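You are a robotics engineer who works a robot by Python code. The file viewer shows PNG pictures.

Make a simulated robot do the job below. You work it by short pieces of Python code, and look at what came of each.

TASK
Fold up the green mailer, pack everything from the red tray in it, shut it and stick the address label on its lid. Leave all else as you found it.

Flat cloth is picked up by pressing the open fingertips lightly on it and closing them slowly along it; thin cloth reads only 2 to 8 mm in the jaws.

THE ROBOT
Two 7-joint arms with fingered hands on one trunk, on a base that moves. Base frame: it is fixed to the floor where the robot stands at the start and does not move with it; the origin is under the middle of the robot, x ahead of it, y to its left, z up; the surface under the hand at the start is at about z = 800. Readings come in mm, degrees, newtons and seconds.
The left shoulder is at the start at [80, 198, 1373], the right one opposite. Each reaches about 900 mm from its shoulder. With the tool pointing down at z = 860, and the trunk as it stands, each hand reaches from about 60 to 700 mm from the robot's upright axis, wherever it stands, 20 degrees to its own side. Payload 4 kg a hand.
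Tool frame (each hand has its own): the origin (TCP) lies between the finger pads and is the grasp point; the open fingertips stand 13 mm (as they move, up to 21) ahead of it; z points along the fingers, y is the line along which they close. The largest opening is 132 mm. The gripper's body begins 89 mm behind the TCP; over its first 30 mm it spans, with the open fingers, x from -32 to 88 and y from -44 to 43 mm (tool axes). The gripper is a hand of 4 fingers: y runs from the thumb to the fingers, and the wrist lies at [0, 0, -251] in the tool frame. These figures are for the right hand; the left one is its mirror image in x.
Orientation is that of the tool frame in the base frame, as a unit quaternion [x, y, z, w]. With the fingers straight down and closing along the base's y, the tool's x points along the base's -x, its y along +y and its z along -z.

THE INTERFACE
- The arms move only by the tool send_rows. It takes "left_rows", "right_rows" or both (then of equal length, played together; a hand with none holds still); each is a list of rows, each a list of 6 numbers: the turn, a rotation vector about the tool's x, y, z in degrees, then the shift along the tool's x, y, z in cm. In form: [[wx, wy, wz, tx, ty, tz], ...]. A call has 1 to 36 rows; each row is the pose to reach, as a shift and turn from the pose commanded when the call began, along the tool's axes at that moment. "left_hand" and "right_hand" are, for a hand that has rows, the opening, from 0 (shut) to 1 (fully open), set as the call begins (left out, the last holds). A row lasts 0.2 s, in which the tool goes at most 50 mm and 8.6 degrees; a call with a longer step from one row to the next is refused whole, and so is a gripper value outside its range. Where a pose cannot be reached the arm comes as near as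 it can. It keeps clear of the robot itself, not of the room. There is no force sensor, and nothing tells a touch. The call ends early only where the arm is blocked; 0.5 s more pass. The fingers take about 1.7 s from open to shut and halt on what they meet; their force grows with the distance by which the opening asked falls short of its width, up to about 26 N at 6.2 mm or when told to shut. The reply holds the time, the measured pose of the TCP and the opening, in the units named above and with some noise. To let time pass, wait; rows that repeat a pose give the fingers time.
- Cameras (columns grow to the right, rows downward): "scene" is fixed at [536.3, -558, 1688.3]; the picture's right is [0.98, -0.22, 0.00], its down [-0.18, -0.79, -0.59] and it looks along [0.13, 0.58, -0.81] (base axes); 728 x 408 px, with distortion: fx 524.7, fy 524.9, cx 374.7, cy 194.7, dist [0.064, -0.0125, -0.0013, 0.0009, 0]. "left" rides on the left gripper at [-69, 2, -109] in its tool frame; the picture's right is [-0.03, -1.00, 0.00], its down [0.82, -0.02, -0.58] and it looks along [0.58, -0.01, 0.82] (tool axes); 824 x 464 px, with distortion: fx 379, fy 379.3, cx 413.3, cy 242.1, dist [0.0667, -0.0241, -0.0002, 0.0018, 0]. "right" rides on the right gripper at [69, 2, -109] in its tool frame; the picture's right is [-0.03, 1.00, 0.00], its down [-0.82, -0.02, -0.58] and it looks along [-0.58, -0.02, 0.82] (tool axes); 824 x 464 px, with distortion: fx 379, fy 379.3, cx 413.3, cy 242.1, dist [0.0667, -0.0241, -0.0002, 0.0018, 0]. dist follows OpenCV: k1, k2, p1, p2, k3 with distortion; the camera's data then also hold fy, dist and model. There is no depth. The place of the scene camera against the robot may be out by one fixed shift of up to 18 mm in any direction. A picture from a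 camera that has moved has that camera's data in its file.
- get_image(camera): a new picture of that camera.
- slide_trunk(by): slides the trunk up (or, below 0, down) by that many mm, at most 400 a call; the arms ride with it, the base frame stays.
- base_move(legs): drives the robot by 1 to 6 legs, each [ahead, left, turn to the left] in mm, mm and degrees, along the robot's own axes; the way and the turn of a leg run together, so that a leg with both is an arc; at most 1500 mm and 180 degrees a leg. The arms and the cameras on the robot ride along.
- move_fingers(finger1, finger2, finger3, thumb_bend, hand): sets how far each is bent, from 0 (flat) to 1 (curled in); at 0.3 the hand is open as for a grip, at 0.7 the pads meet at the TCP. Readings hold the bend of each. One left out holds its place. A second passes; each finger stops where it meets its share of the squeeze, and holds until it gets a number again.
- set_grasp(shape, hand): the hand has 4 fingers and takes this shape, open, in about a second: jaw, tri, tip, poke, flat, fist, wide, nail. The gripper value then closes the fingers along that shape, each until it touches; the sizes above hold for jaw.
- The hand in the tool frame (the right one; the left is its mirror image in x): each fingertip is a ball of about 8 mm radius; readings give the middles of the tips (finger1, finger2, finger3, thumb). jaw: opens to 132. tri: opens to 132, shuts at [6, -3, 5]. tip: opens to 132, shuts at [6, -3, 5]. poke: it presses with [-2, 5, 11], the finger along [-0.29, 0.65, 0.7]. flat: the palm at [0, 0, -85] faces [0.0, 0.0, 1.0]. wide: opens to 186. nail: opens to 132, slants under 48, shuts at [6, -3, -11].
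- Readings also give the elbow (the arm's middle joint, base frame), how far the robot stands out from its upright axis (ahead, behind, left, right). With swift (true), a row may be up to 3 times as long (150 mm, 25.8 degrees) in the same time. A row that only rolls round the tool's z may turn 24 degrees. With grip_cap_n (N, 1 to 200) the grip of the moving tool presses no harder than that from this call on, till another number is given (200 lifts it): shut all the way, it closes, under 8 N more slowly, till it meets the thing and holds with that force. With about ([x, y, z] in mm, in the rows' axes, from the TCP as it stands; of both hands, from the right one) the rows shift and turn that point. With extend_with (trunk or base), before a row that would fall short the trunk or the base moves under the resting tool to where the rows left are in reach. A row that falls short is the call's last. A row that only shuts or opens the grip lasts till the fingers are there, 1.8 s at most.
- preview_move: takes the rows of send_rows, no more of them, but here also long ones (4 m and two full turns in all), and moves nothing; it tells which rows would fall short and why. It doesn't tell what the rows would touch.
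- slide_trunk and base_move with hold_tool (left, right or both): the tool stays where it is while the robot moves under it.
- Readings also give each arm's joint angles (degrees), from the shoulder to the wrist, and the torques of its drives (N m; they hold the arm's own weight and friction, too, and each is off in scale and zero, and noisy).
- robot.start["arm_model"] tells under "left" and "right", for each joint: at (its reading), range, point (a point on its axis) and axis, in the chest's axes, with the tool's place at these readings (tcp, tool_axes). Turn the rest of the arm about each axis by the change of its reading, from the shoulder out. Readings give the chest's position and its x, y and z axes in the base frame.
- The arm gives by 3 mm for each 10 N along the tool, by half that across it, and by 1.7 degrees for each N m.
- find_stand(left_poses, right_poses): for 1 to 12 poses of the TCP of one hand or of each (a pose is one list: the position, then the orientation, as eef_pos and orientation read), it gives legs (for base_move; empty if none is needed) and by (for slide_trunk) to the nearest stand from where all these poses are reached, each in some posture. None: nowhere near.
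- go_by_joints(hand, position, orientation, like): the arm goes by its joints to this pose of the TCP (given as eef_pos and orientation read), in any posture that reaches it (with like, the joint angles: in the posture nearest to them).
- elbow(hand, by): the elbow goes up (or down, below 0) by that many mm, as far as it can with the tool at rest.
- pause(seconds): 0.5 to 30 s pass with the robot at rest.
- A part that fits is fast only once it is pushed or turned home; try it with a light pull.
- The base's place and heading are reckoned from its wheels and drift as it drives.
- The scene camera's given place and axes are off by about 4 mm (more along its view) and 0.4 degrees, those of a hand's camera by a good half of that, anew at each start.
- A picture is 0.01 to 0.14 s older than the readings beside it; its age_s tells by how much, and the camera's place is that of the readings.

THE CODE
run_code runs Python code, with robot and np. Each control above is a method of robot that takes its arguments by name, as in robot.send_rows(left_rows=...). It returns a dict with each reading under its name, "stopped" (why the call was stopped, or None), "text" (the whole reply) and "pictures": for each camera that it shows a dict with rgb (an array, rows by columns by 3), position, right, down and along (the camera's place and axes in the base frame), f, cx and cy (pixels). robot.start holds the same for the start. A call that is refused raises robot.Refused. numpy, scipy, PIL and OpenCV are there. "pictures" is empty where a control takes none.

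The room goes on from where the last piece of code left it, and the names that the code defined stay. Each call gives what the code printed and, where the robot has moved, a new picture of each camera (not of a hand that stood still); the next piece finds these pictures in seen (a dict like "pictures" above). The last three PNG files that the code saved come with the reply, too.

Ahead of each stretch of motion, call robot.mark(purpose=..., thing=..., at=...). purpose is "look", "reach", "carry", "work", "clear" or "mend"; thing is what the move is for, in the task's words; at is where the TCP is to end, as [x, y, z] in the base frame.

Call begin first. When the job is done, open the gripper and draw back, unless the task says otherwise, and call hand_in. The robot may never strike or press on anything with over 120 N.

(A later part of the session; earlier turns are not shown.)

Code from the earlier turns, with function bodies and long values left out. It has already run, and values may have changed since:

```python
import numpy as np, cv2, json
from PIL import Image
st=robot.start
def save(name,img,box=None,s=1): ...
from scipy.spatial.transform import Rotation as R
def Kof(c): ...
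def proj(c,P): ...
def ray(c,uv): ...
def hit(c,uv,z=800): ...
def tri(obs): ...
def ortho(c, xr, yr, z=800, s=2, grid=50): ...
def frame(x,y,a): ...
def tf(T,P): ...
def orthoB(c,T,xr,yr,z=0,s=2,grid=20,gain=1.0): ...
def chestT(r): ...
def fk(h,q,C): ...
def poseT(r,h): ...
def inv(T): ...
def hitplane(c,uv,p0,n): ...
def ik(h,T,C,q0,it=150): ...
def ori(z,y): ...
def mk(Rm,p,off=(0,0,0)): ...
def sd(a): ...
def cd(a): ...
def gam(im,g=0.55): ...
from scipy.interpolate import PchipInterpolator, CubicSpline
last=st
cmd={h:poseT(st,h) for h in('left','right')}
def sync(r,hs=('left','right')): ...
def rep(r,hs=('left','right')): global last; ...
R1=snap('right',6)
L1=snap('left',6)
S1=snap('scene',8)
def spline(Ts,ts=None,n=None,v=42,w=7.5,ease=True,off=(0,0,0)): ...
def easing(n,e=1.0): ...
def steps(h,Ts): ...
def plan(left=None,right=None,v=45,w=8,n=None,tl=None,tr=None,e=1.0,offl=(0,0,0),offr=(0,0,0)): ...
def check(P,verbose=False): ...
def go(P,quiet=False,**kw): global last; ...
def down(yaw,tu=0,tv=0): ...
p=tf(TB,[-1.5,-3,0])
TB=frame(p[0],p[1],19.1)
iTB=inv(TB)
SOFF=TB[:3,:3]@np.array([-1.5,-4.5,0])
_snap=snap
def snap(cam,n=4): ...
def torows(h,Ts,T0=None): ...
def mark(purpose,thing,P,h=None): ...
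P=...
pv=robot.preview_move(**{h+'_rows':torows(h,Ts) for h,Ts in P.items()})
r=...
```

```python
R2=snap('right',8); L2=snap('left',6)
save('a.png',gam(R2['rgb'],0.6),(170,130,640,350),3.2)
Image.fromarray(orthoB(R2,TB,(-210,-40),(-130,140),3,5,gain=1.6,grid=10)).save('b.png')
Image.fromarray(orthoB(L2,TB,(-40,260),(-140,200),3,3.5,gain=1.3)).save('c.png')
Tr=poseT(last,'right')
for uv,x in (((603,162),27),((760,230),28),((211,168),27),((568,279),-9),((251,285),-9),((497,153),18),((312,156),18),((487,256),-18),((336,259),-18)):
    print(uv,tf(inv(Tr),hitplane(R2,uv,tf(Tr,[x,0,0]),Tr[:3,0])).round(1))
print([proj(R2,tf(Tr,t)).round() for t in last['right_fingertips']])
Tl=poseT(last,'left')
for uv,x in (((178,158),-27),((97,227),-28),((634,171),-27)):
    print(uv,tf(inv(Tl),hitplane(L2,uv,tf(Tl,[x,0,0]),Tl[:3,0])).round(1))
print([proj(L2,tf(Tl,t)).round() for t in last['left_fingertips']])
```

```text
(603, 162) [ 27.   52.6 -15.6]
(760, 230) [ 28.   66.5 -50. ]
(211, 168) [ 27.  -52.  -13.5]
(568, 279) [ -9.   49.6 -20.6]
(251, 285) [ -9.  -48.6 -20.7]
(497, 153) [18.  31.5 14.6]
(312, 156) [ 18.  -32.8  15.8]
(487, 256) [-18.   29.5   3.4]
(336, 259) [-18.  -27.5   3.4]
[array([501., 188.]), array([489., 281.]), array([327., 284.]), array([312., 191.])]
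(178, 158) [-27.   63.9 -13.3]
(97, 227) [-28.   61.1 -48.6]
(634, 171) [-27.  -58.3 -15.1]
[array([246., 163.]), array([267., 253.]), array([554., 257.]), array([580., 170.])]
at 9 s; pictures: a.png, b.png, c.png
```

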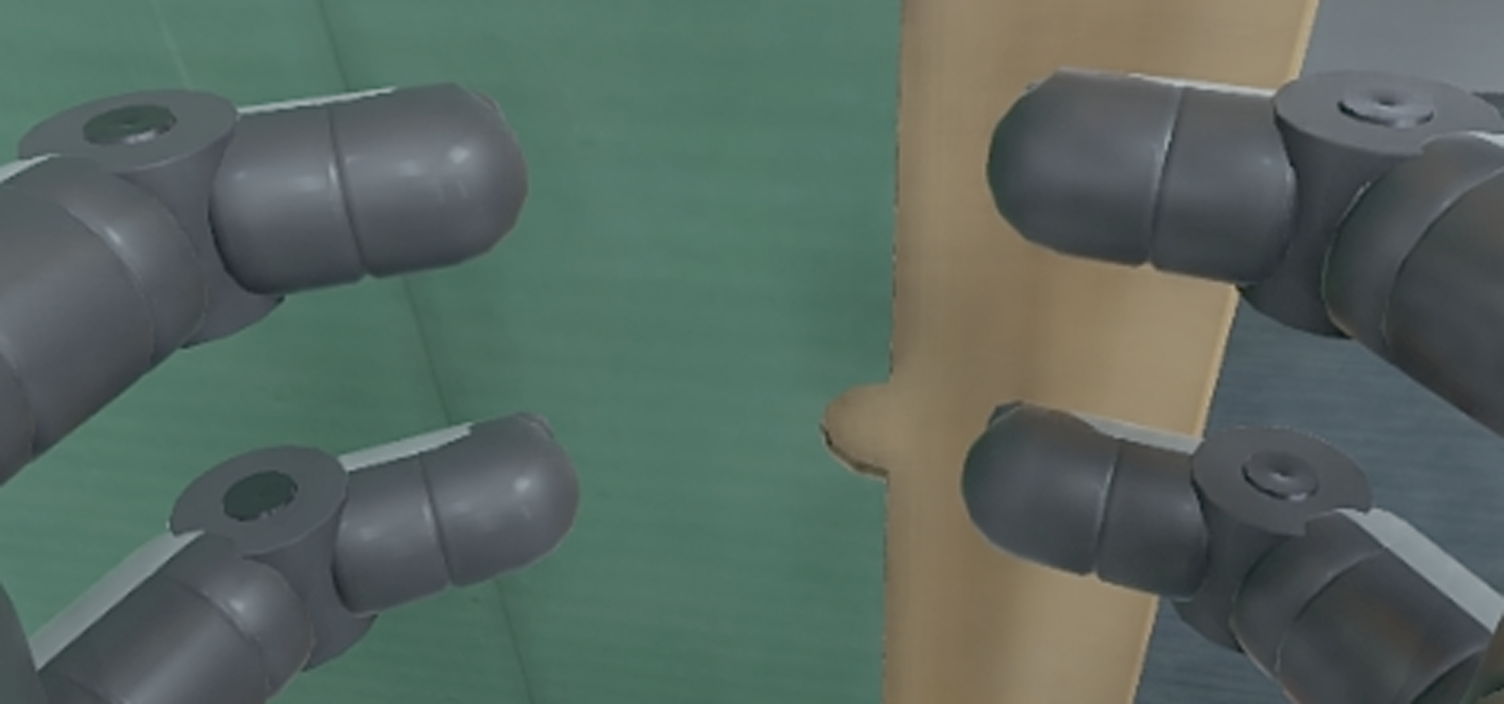

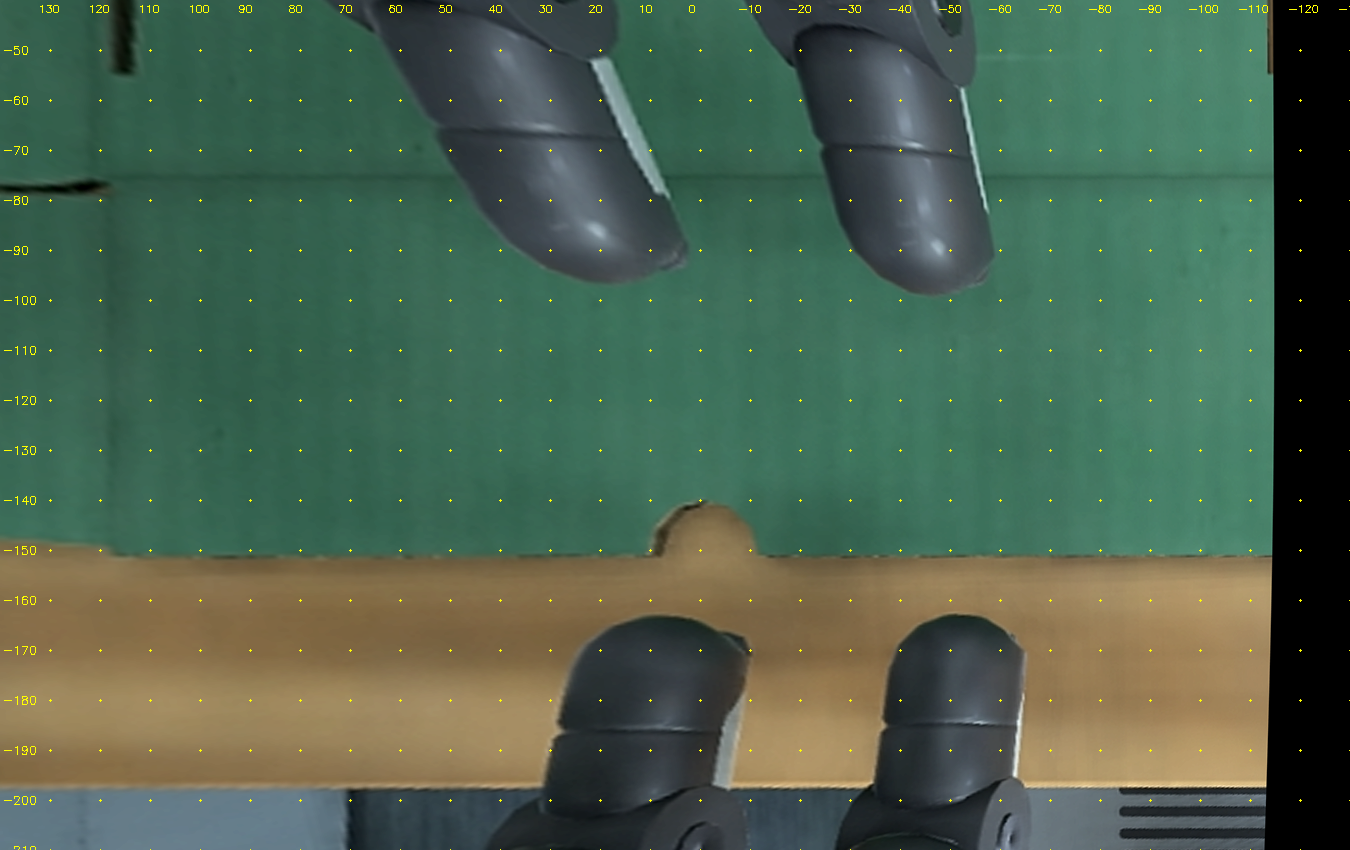

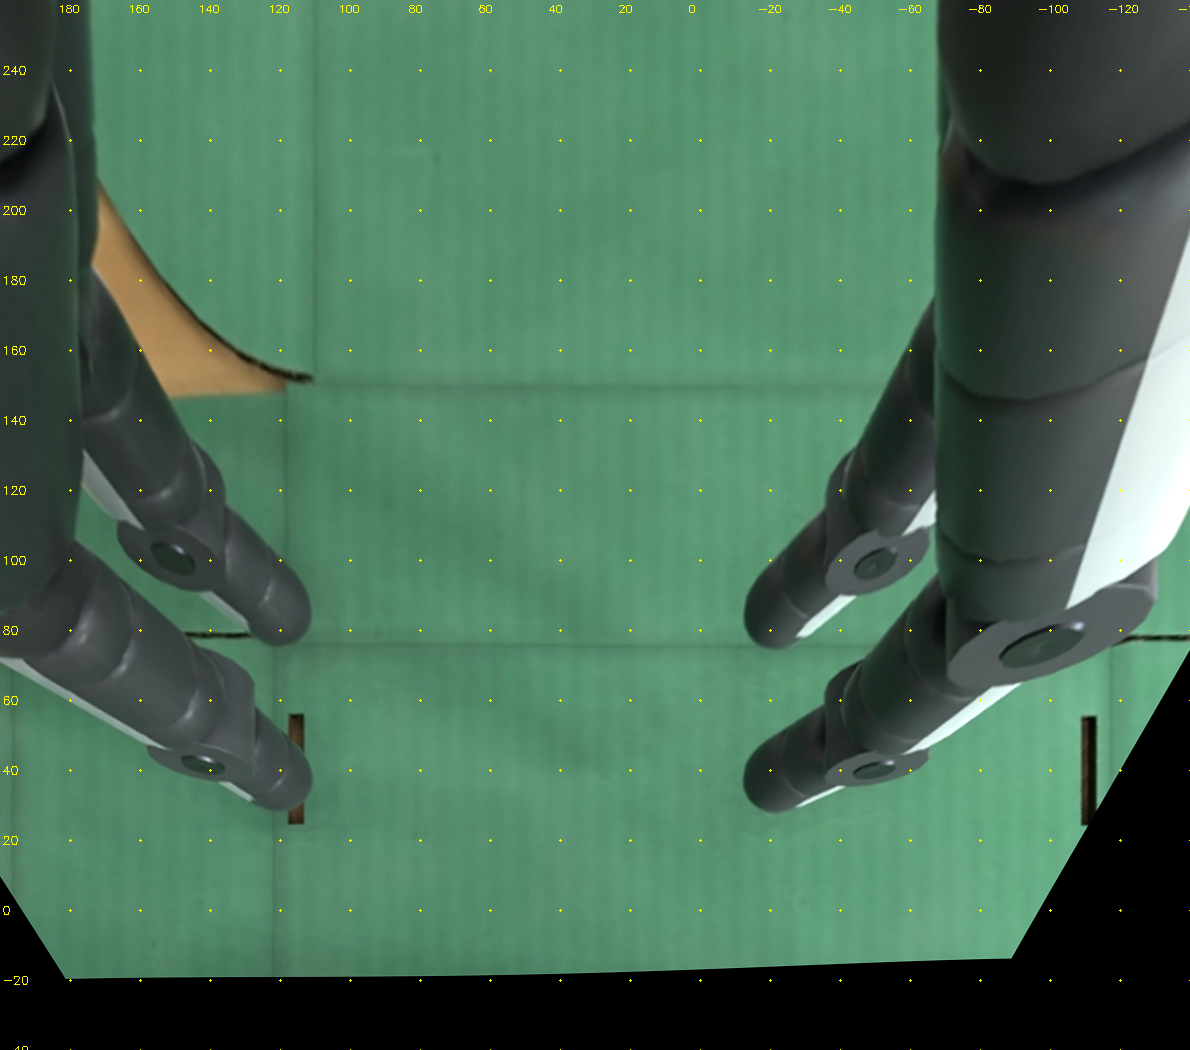

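```python
NF=np.array([0,24,-2.]); NT=np.array([0,-24,-2.])
P=plan(left=[mk(down(-90),[41,50,22]),mk(down(-90),[41,50,11])],right=[mk(down(180,-10,0),[-158,-55,9],NF),mk(down(180,-10,0),[-157,-55,-2.5],NF)],tl=[2,2],tr=[2,2],n=6)
mark('reach','green mailer, front wall',P)
r=go(P)
print(tf(iTB@poseT(r,'right'),NF))
R3=snap('right',6)
save('a.png',gam(R3['rgb'],0.6),(380,120,640,330),5)
```

```text
t 10.4 stopped None chest [56.3, 9.9, 1372.1]
left box [40.7 47.7 16.7] err [-0.3 -2.3  5.7] [-0.1 -0.5 -0.1] w 91.8 q [-25 -14  52  52 144 110  79] tq [-0.86, 6.77, 9.22, 4.04, -0.07, -0.57, 0.38]
   tips [[22.9, -7.3, 10.9], [58.9, -7.6, 12.1], [58.0, 103.8, 11.9], [23.1, 102.0, 10.7]]
right box [-134.9  -56.2    1.4] err [-1.9 -1.2  1.7] [ 0.3 -0.2 -0.3] w 39.0 q [-41 -44  31 104 142 101  11] tq [0.08, -1.28, 7.0, 5.81, -0.14, 0.04, -0.01]
   tips [[-164.7, -74.1, 7.5], [-164.3, -37.9, 7.0], [-108.7, -38.0, 16.9], [-109.8, -74.0, 16.0]]
[-158.85764809  -56.10407727   -0.89897769]
at 10 s; pictures: scene, right, left, a.png
```

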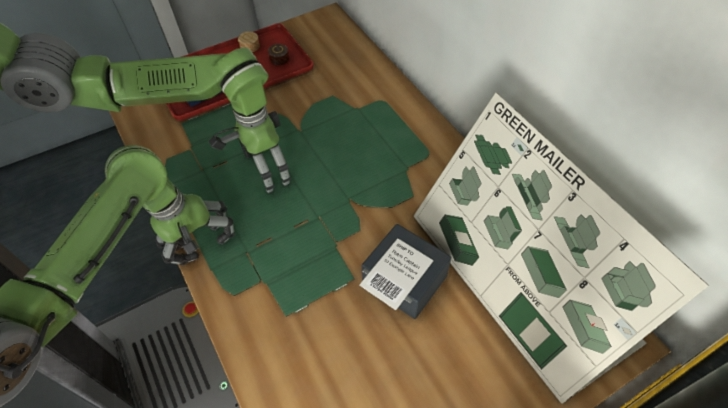

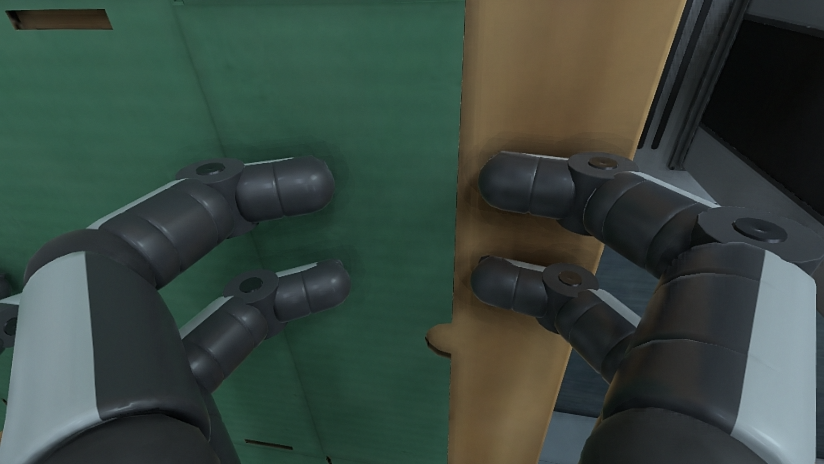

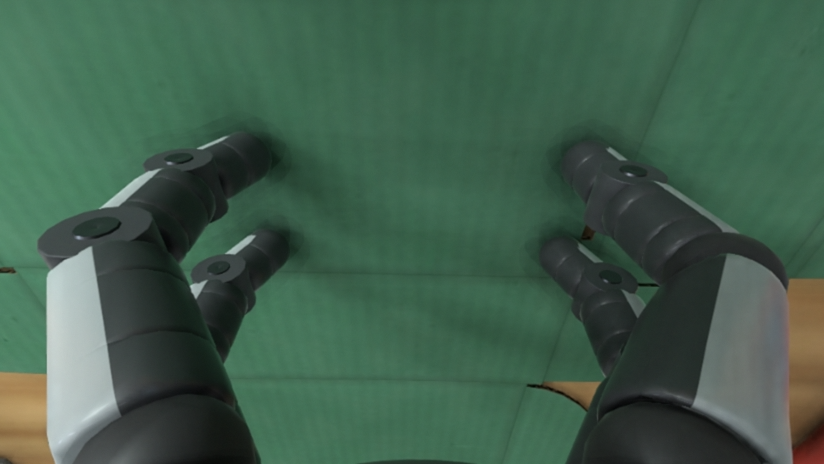

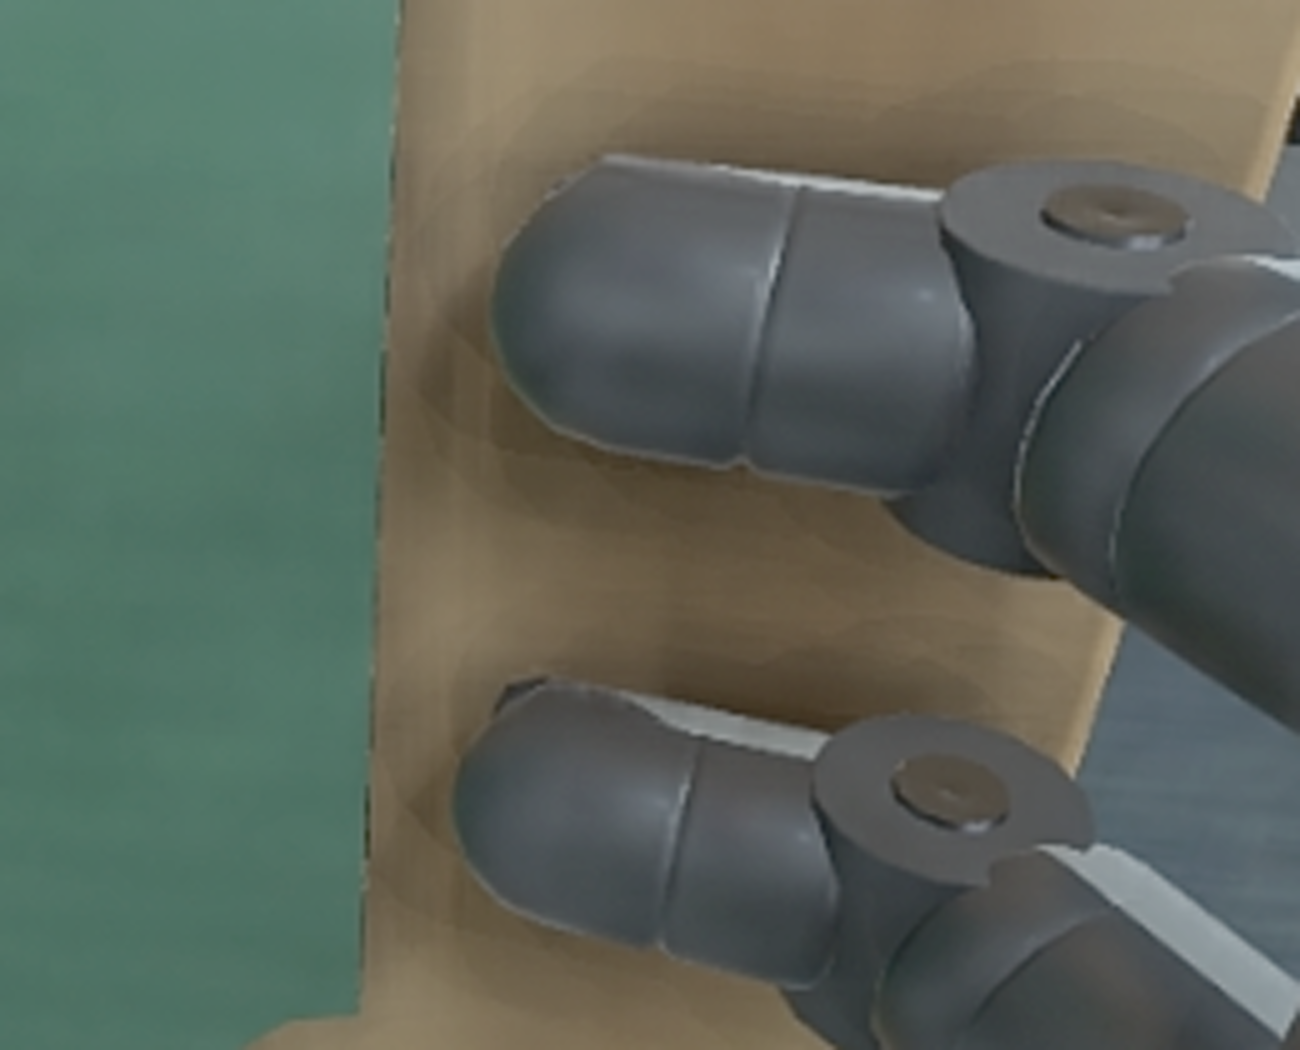

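```python
P=plan(right=[mk(down(180,-10,0),[-153,-55,-3.5],NF),mk(down(180,-10,0),[-142,-55,-3.5],NF)],tr=[1,3],n=5)
mark('work','green mailer, front wall',P)
r=go(P,quiet=True); rep(r)
R3=snap('right',6)
save('a.png',gam(R3['rgb'],0.6),(380,120,640,370),5)
```

```text
t 11.9 stopped None chest [57.3, 10.0, 1372.5]
left box [41.1 47.8 16.9] err [ 0.1 -2.2  5.9] [-0.1 -0.5 -0.1] w 95.1 q [-24 -14  52  52 144 110  79] tq [-1.24, 6.36, 8.73, 3.8, 0.27, -0.1, 0.29]
   tips [[23.3, -8.4, 11.9], [59.2, -8.2, 12.0], [58.5, 103.9, 12.1], [23.6, 102.0, 10.9]]
right box [-123.3  -56.4    3.9] err [-5.3 -1.4  5.2] [ 0.3  0.2 -0.1] w 41.6 q [-38 -42  32 102 143 102   8] tq [0.6, 1.83, 8.14, 5.58, -0.89, -1.38, 0.03]
   tips [[-154.4, -74.5, 9.6], [-154.5, -38.6, 8.6], [-97.1, -38.2, 19.2], [-98.0, -74.5, 18.5]]
at 12 s; pictures: scene, right, left, a.png
```

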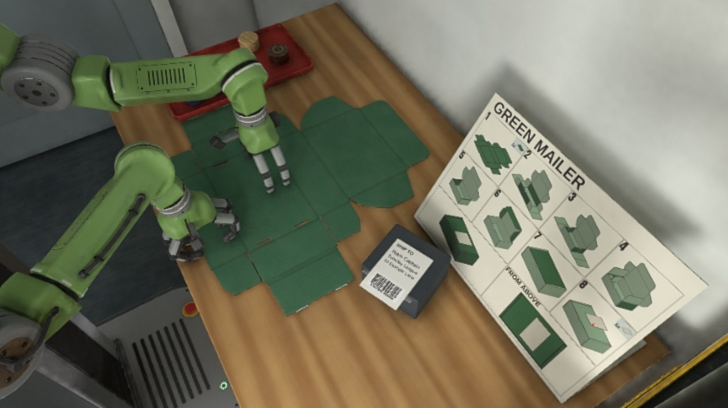

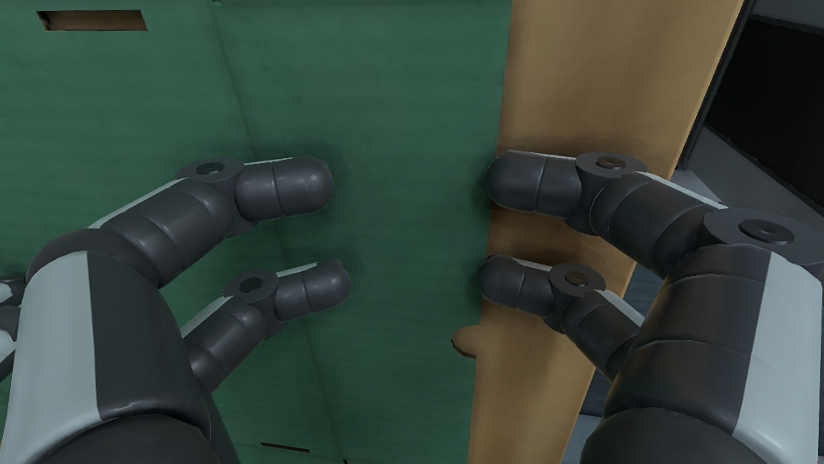

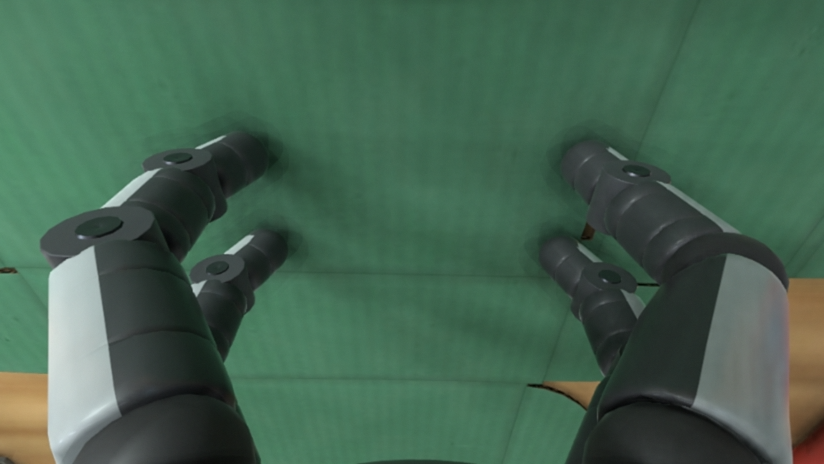

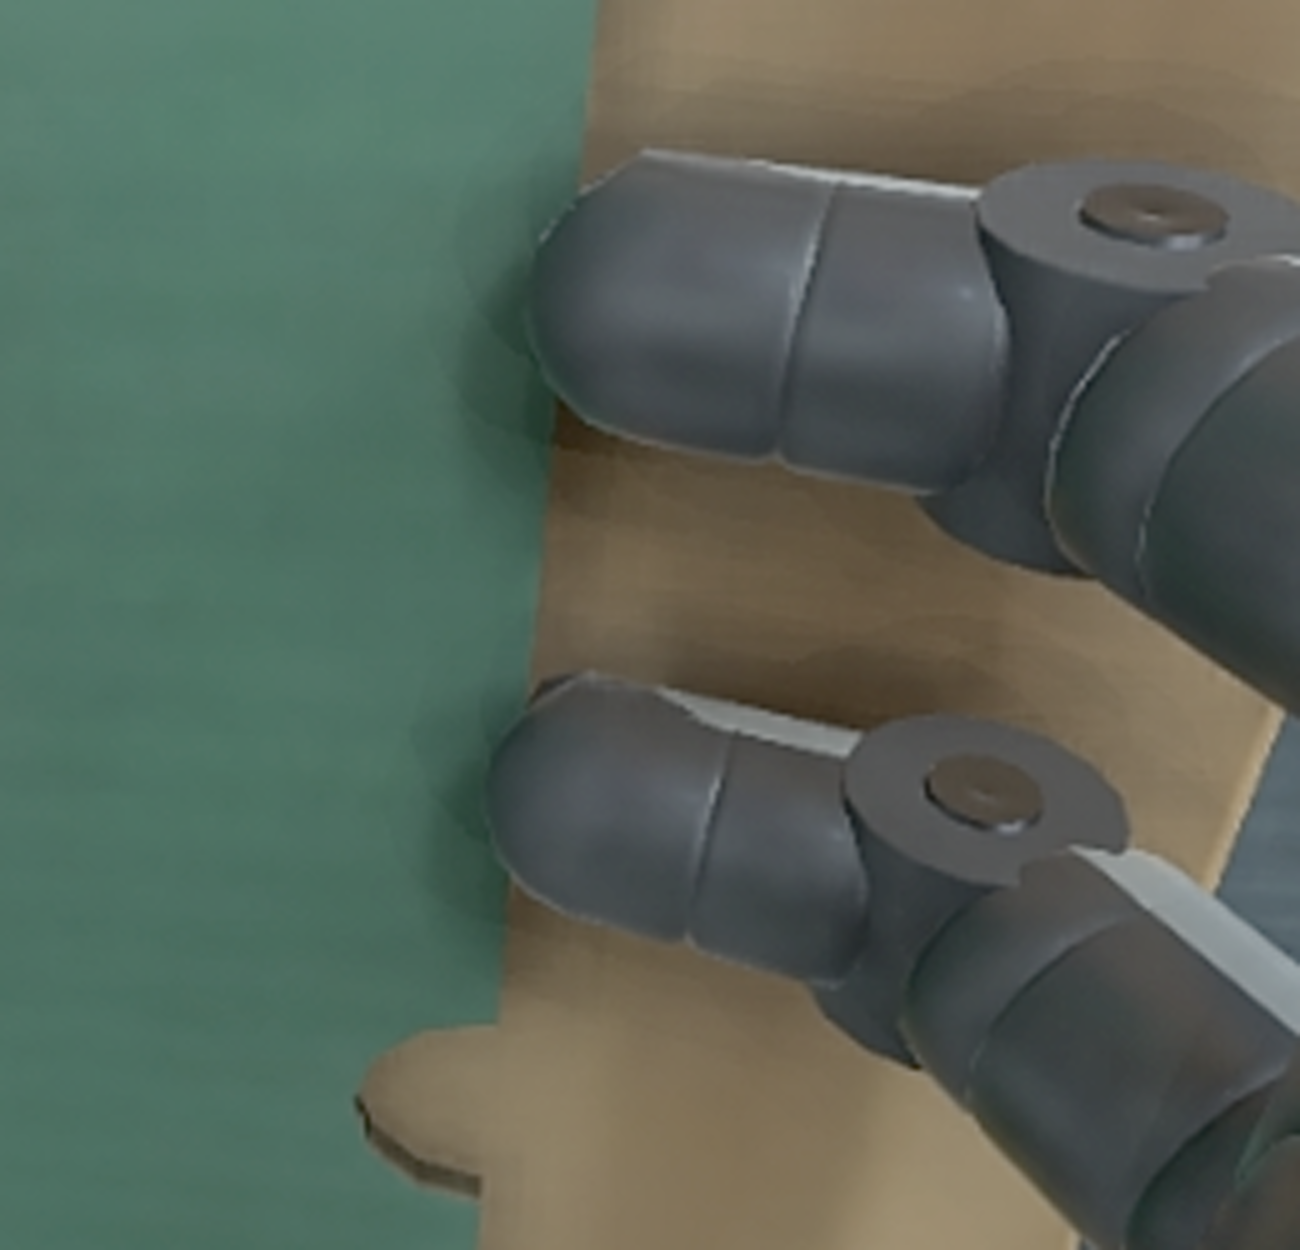

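```python
def fw(th,rad,v=-55,tu=-10): return mk(down(180,tu,0),[-75.5-rad*cd(th),v,1.0+rad*sd(th)],NF)
P=plan(right=[fw(0,66.5),fw(5,66.5),fw(12,66.5),fw(20,66.5),fw(28,66.5)],tr=[1,1,1,1,1],n=6)
mark('work','green mailer, front wall',P)
r=go(P,quiet=True); rep(r)
```

```text
t 13.6 stopped None chest [57.9, 10.5, 1371.1]
left box [41.8 47.9 16.4] err [ 0.8 -2.1  5.4] [-0.  -0.7  0.1] w 96.5 q [-25 -14  52  53 144 110  79] tq [-1.15, 5.74, 8.23, 3.72, -0.16, -0.2, 0.33]
   tips [[23.9, -10.2, 11.1], [60.1, -8.1, 11.5], [58.9, 104.0, 11.7], [24.1, 102.0, 10.4]]
right box [-112.9  -55.5   36.2] err [-2.7 -0.5  1.8] [ 0.3 -0.1 -0.3] w 39.3 q [-38 -43  36 105 139 109   3] tq [-0.2, 0.42, 7.62, 5.65, -0.23, -0.12, 0.05]
   tips [[-142.4, -72.2, 42.3], [-140.8, -38.1, 42.5], [-86.7, -37.3, 51.6], [-86.6, -73.7, 51.1]]
at 14 s; pictures: scene, right
```

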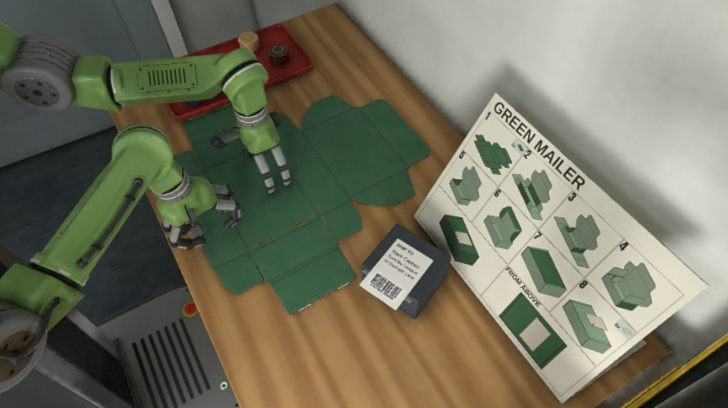

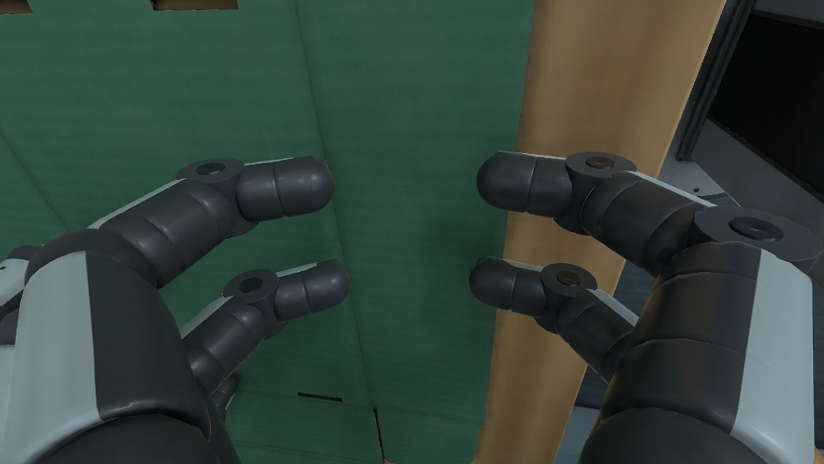

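```python
R4=snap('right',6); S4=snap('scene',8); L4=snap('left',6)
Image.fromarray(orthoB(R4,TB,(-210,60),(-130,200),3,4,gain=1.6,grid=10)).save('a.png')
Image.fromarray(orthoB(S4,TB,(-220,400),(-320,320),3,2,gain=1.6)).save('b.png')
save('c.png',gam(R3['rgb']),(20,0,170,50),8)
```

```text
at 14 s; pictures: a.png, b.png, c.png
```

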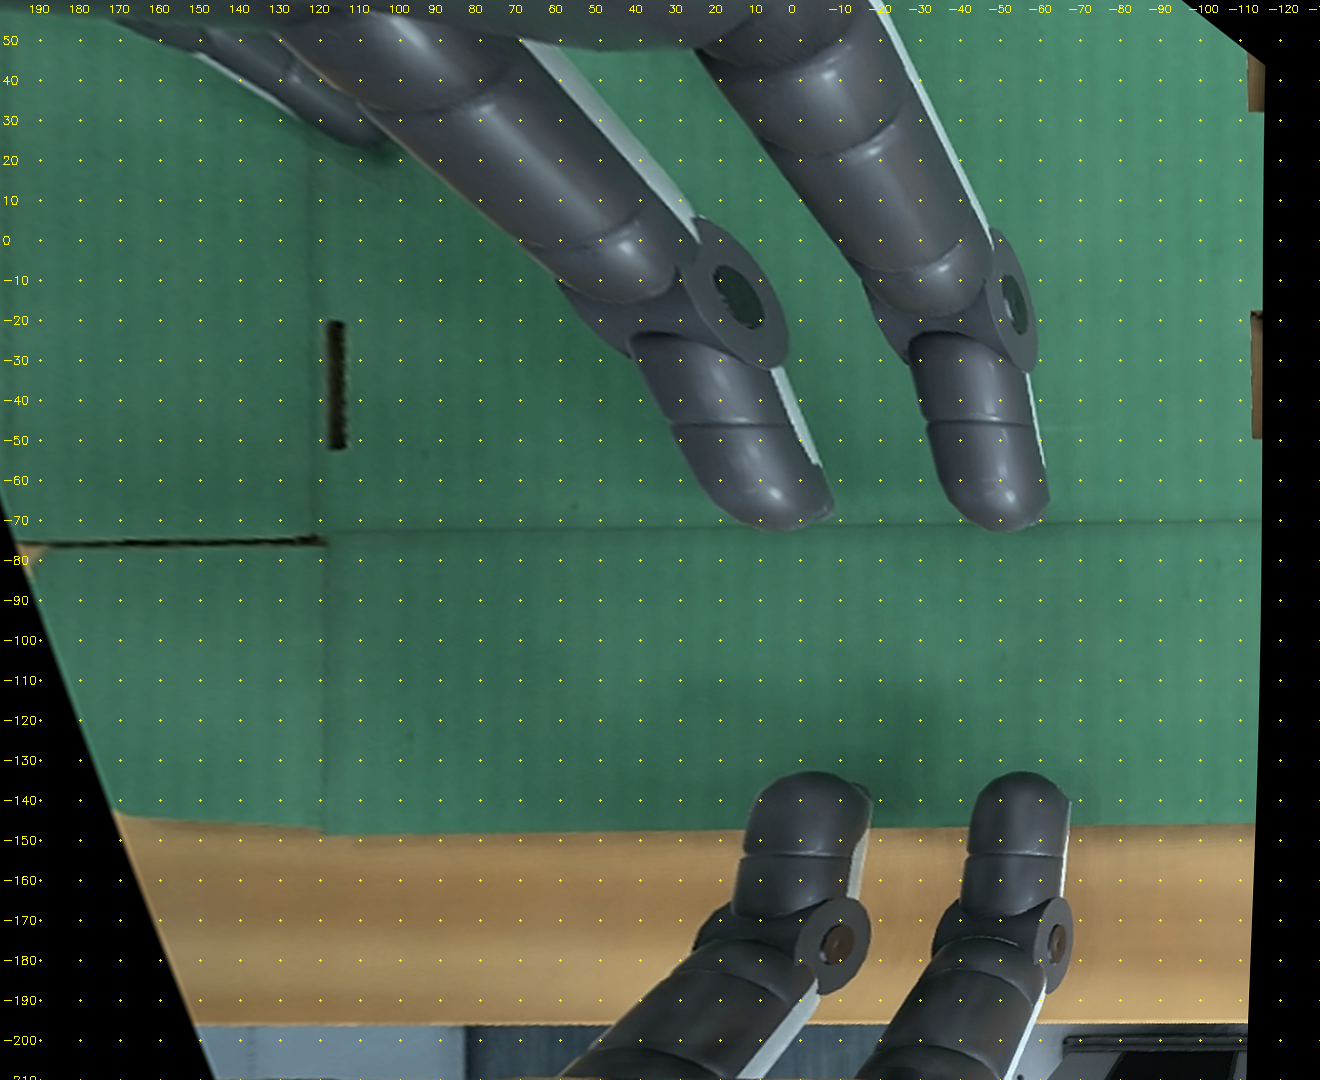

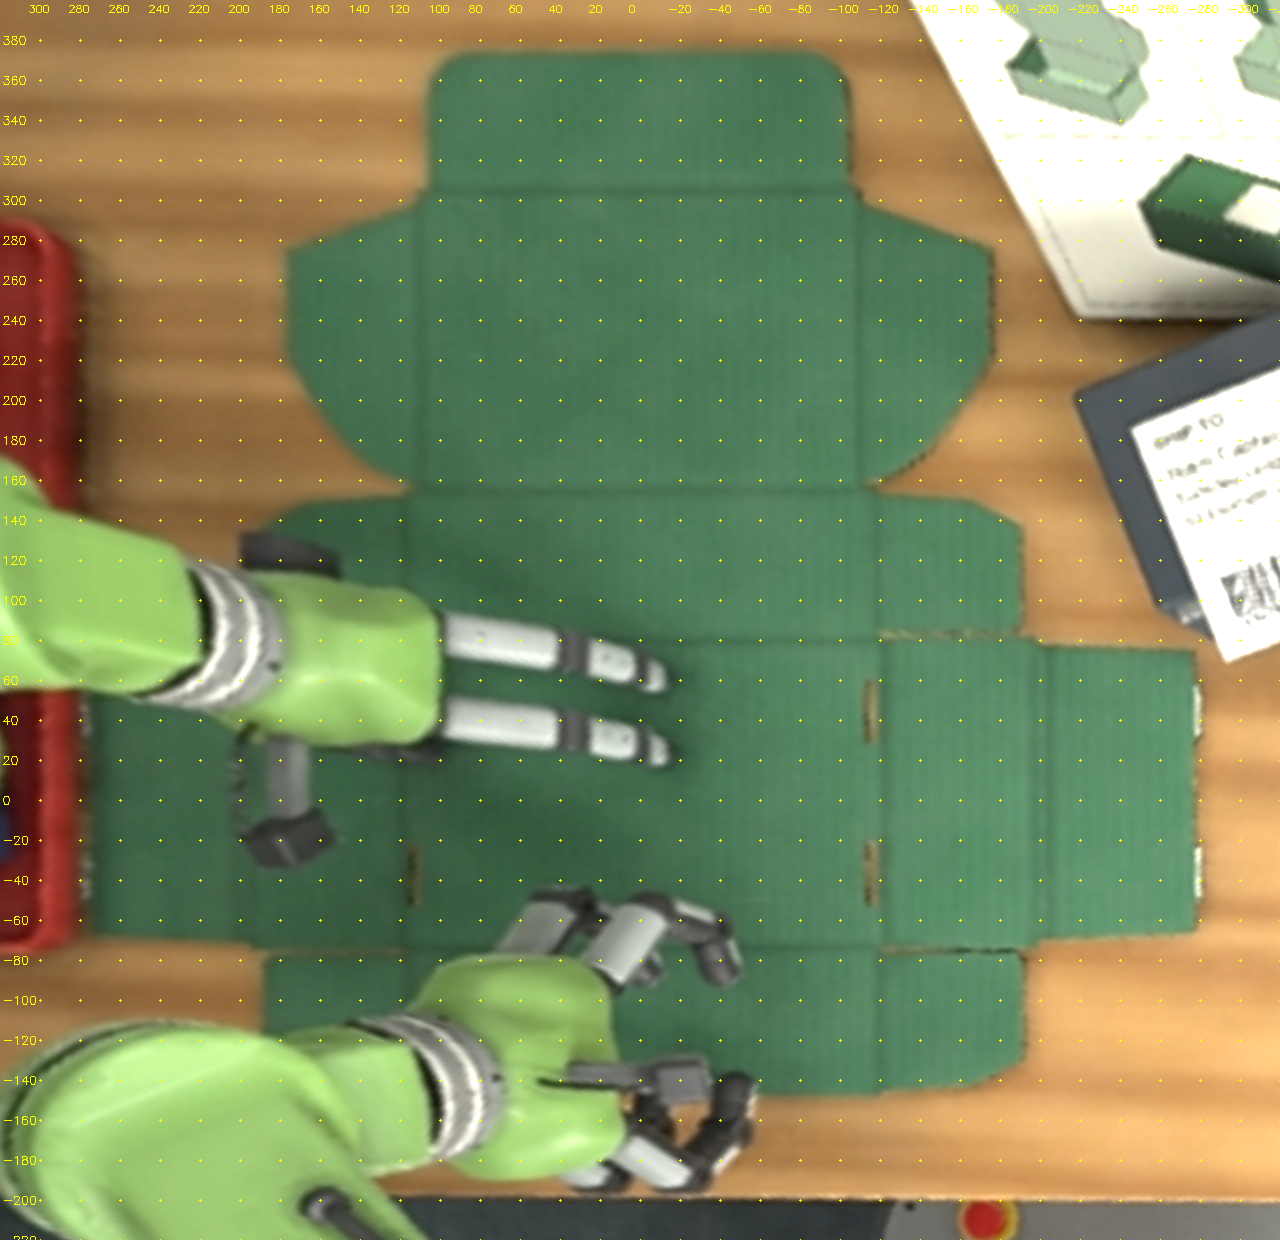

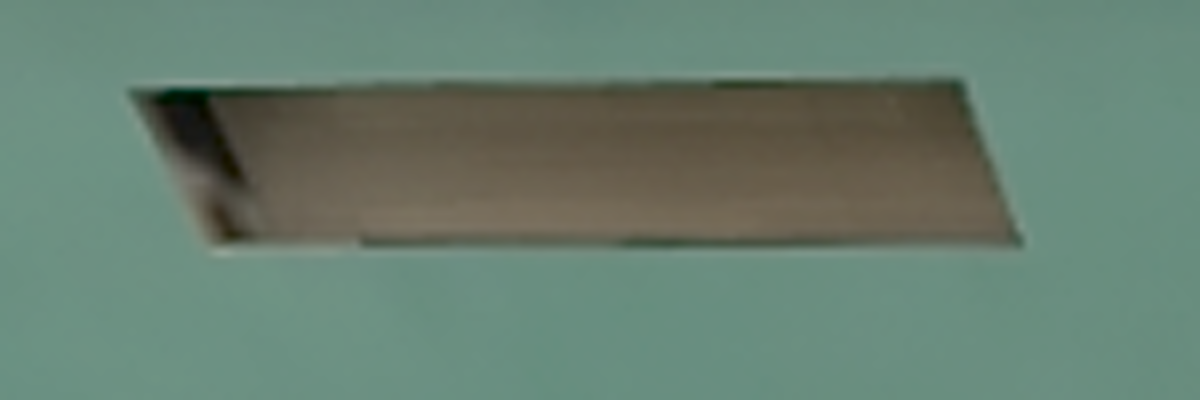

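```python
TW=TB.copy(); iTW=inv(TW)   # table frame, fixed
def setbox(u,v,a=0):
    global TB,iTB
    D=frame(u,v,a); D[2,3]=0; TB=TW@D; iTB=inv(TB)
for uv in ((308,277),(328,388),(230,315),(133,150)): print(uv,tf(iTW,hit(L1,uv,0)).round(),tf(iTW,hit(L1,uv,400)).round())
setbox(5,-1,0.5)
C=chestT(last); print('chest in box',tf(iTB,C[:3,3]))
FT=np.array([0,28,-11.]); TT=np.array([0,-28,-11.])
def fwb(th,rad=62,v=-72,tu=-25): return mk(down(180,tu,0),[-77-rad*cd(th)-10.5*sd(th),v,2.5+rad*sd(th)-10.5*cd(th)],FT)
P=plan(right=[mk(down(180,-22,0),[-170,-70,15],FT),mk(down(180,-25,0),[-164,-72,-12],FT),mk(down(180,-25,0),[-142,-72,-12],FT)]+[fwb(t,tu=-25+t/130*15) for t in (15,30,45,60,75,90,105,120,130)])
check(P)
for T in (mk(down(-90,0,25),[265,165,40],TT),mk(down(-90,0,25),[240,165,40],TT),mk(down(-90,0,25),[77,165,190],TT),mk(down(-90,0,25),[-40,165,150],TT)):
    print(robot.preview_move(left_rows=torows('left',[TB@T]))['text'].split('\n')[0], ik('left',TB@T,C,last['left_joint angles']))
```

```text
(308, 277) [-895.  846. -800.] [-548.  711. -400.]
(328, 388) [-1584.   841.  -800.] [-982.  708. -400.]
(230, 315) [-1099.  1179.  -800.] [-677.  921. -400.]
(133, 150) [-417. 1283. -800.] [-247.  986. -400.]
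chest in box [-406.33253763   20.63425634  571.1       ]
right 7 rows; ik worst 0.0 end q [-22. -29.  40.  92. 139. 114. -17.]
every row is in reach
right fingertips at the last pose, as now bent (base frame): [[434.0, 26.0, 858.0], [423.0, 60.0, 858.0], [474.0, 78.0, 868.0], [486.0, 44.0, 867.0]]
left hand would fall short: row 1 (row 1: joint 5 at its end (1 is at the shoulder); short by 71.0 mm and 7.0 degrees; the last pose is in reach with the trunk moved by -50.0 mm; with extend_with the robot looks for a place from which the rows are in reach) (array([-8.21052816e-02,  4.75699430e+01, -8.47539482e+00,  4.88963613e+01,
        1.64000000e+02,  1.05825642e+02,  5.64277425e+01]), np.float64(35.44204082791933), np.float64(7.683620143839754))
left hand would fall short: row 1 (row 1: joint 5 at its end (1 is at the shoulder); short by 53.0 mm and 6.0 degrees; another posture of the arm reaches the last pose; with extend_with the robot looks for a place from which the rows are in reach) (array([  0.36857394,  45.70575456, -10.66918251,  53.72218569,
       164.        , 108.07575404,  55.0657702 ]), np.float64(22.1918557326109), np.float64(6.704047629966047))
every row is in reach (array([  3.87252461, -19.12952931,  75.51229298,  53.37428702,
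       152.01888776, 140.85248744,  41.00467184]), np.float64(0.03995442085879526), np.float64(0.005002805812329478))
every row is in reach (array([  5.27684609, -49.34973931,  77.64916904,  77.39950085,
       155.64587733, 135.08648803,  42.01727291]), np.float64(0.0005345003685044399), np.float64(0.0003471228196093992))
at 14 s; pictures: scene
```

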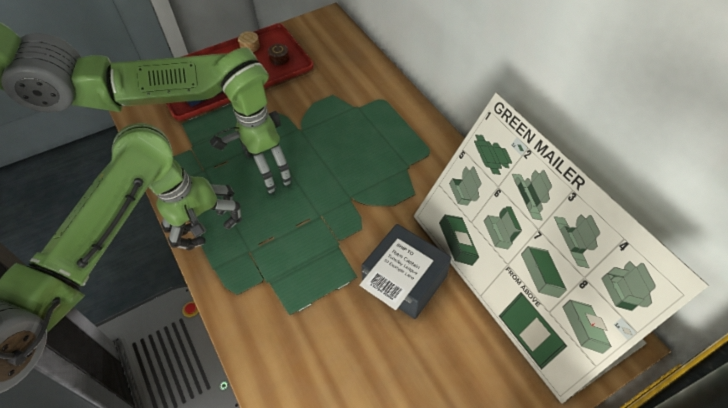

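```python
def base(legs,**kw):
    global last
    def BT(r):
        x,y,a=r['robot x, y, heading']; return frame(x,y,a)
    B0=BT(last); r=robot.base_move(legs=legs,**kw); D=BT(r)@inv(B0)
    held=kw.get('hold_tool')
    for h in cmd:
        if held not in (h,'both'): cmd[h]=D@cmd[h]
    last=r; print(r['robot x, y, heading'],r['stopped']); return r
at=cmd['left'][:3,3]+TW[:3,:3]@np.array([-170,-20,0])
robot.mark(purpose='carry',thing='green mailer',at=[float(round(x)) for x in at])
r=base([[-170,-20,0]])
setbox(-165,-21,0.5); rep(r)
R5=snap('right',6); S5=snap('scene',8); L5=snap('left',6)
Image.fromarray(orthoB(R5,TB,(-210,60),(-130,200),3,4,gain=1.6,grid=10)).save('a.png')
Image.fromarray(orthoB(S5,TB,(-220,400),(-320,320),3,2,gain=1.6)).save('b.png')
```

```text
[-92.8, -63.7, 19.1] None
t 15.7 stopped None chest [-94.1, -66.9, 1371.7]
left box [38.7 47.1 17.8] err [ 0.4 -0.9  6.8] [-0.3 -0.3  0.1] w 94.6 q [-24 -14  52  52 144 110  79] tq [-0.56, 5.92, 8.18, 3.83, -0.01, -0.42, 0.34]
   tips [[20.9, -7.0, 12.4], [56.3, -7.8, 12.5], [57.1, 102.0, 12.5], [21.4, 101.4, 11.6]]
right box [-117.4  -53.9   35.7] err [-3.6  1.8  1.3] [ 0.3 -0.2 -0.1] w 39.3 q [-38 -43  36 105 139 109   3] tq [0.22, 0.35, 7.75, 5.8, -0.15, -0.12, 0.0]
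   tips [[-147.0, -70.4, 41.7], [-145.1, -36.3, 41.9], [-91.1, -35.8, 51.2], [-91.2, -72.2, 50.6]]
at 16 s; pictures: scene, right, left, a.png, b.png
```

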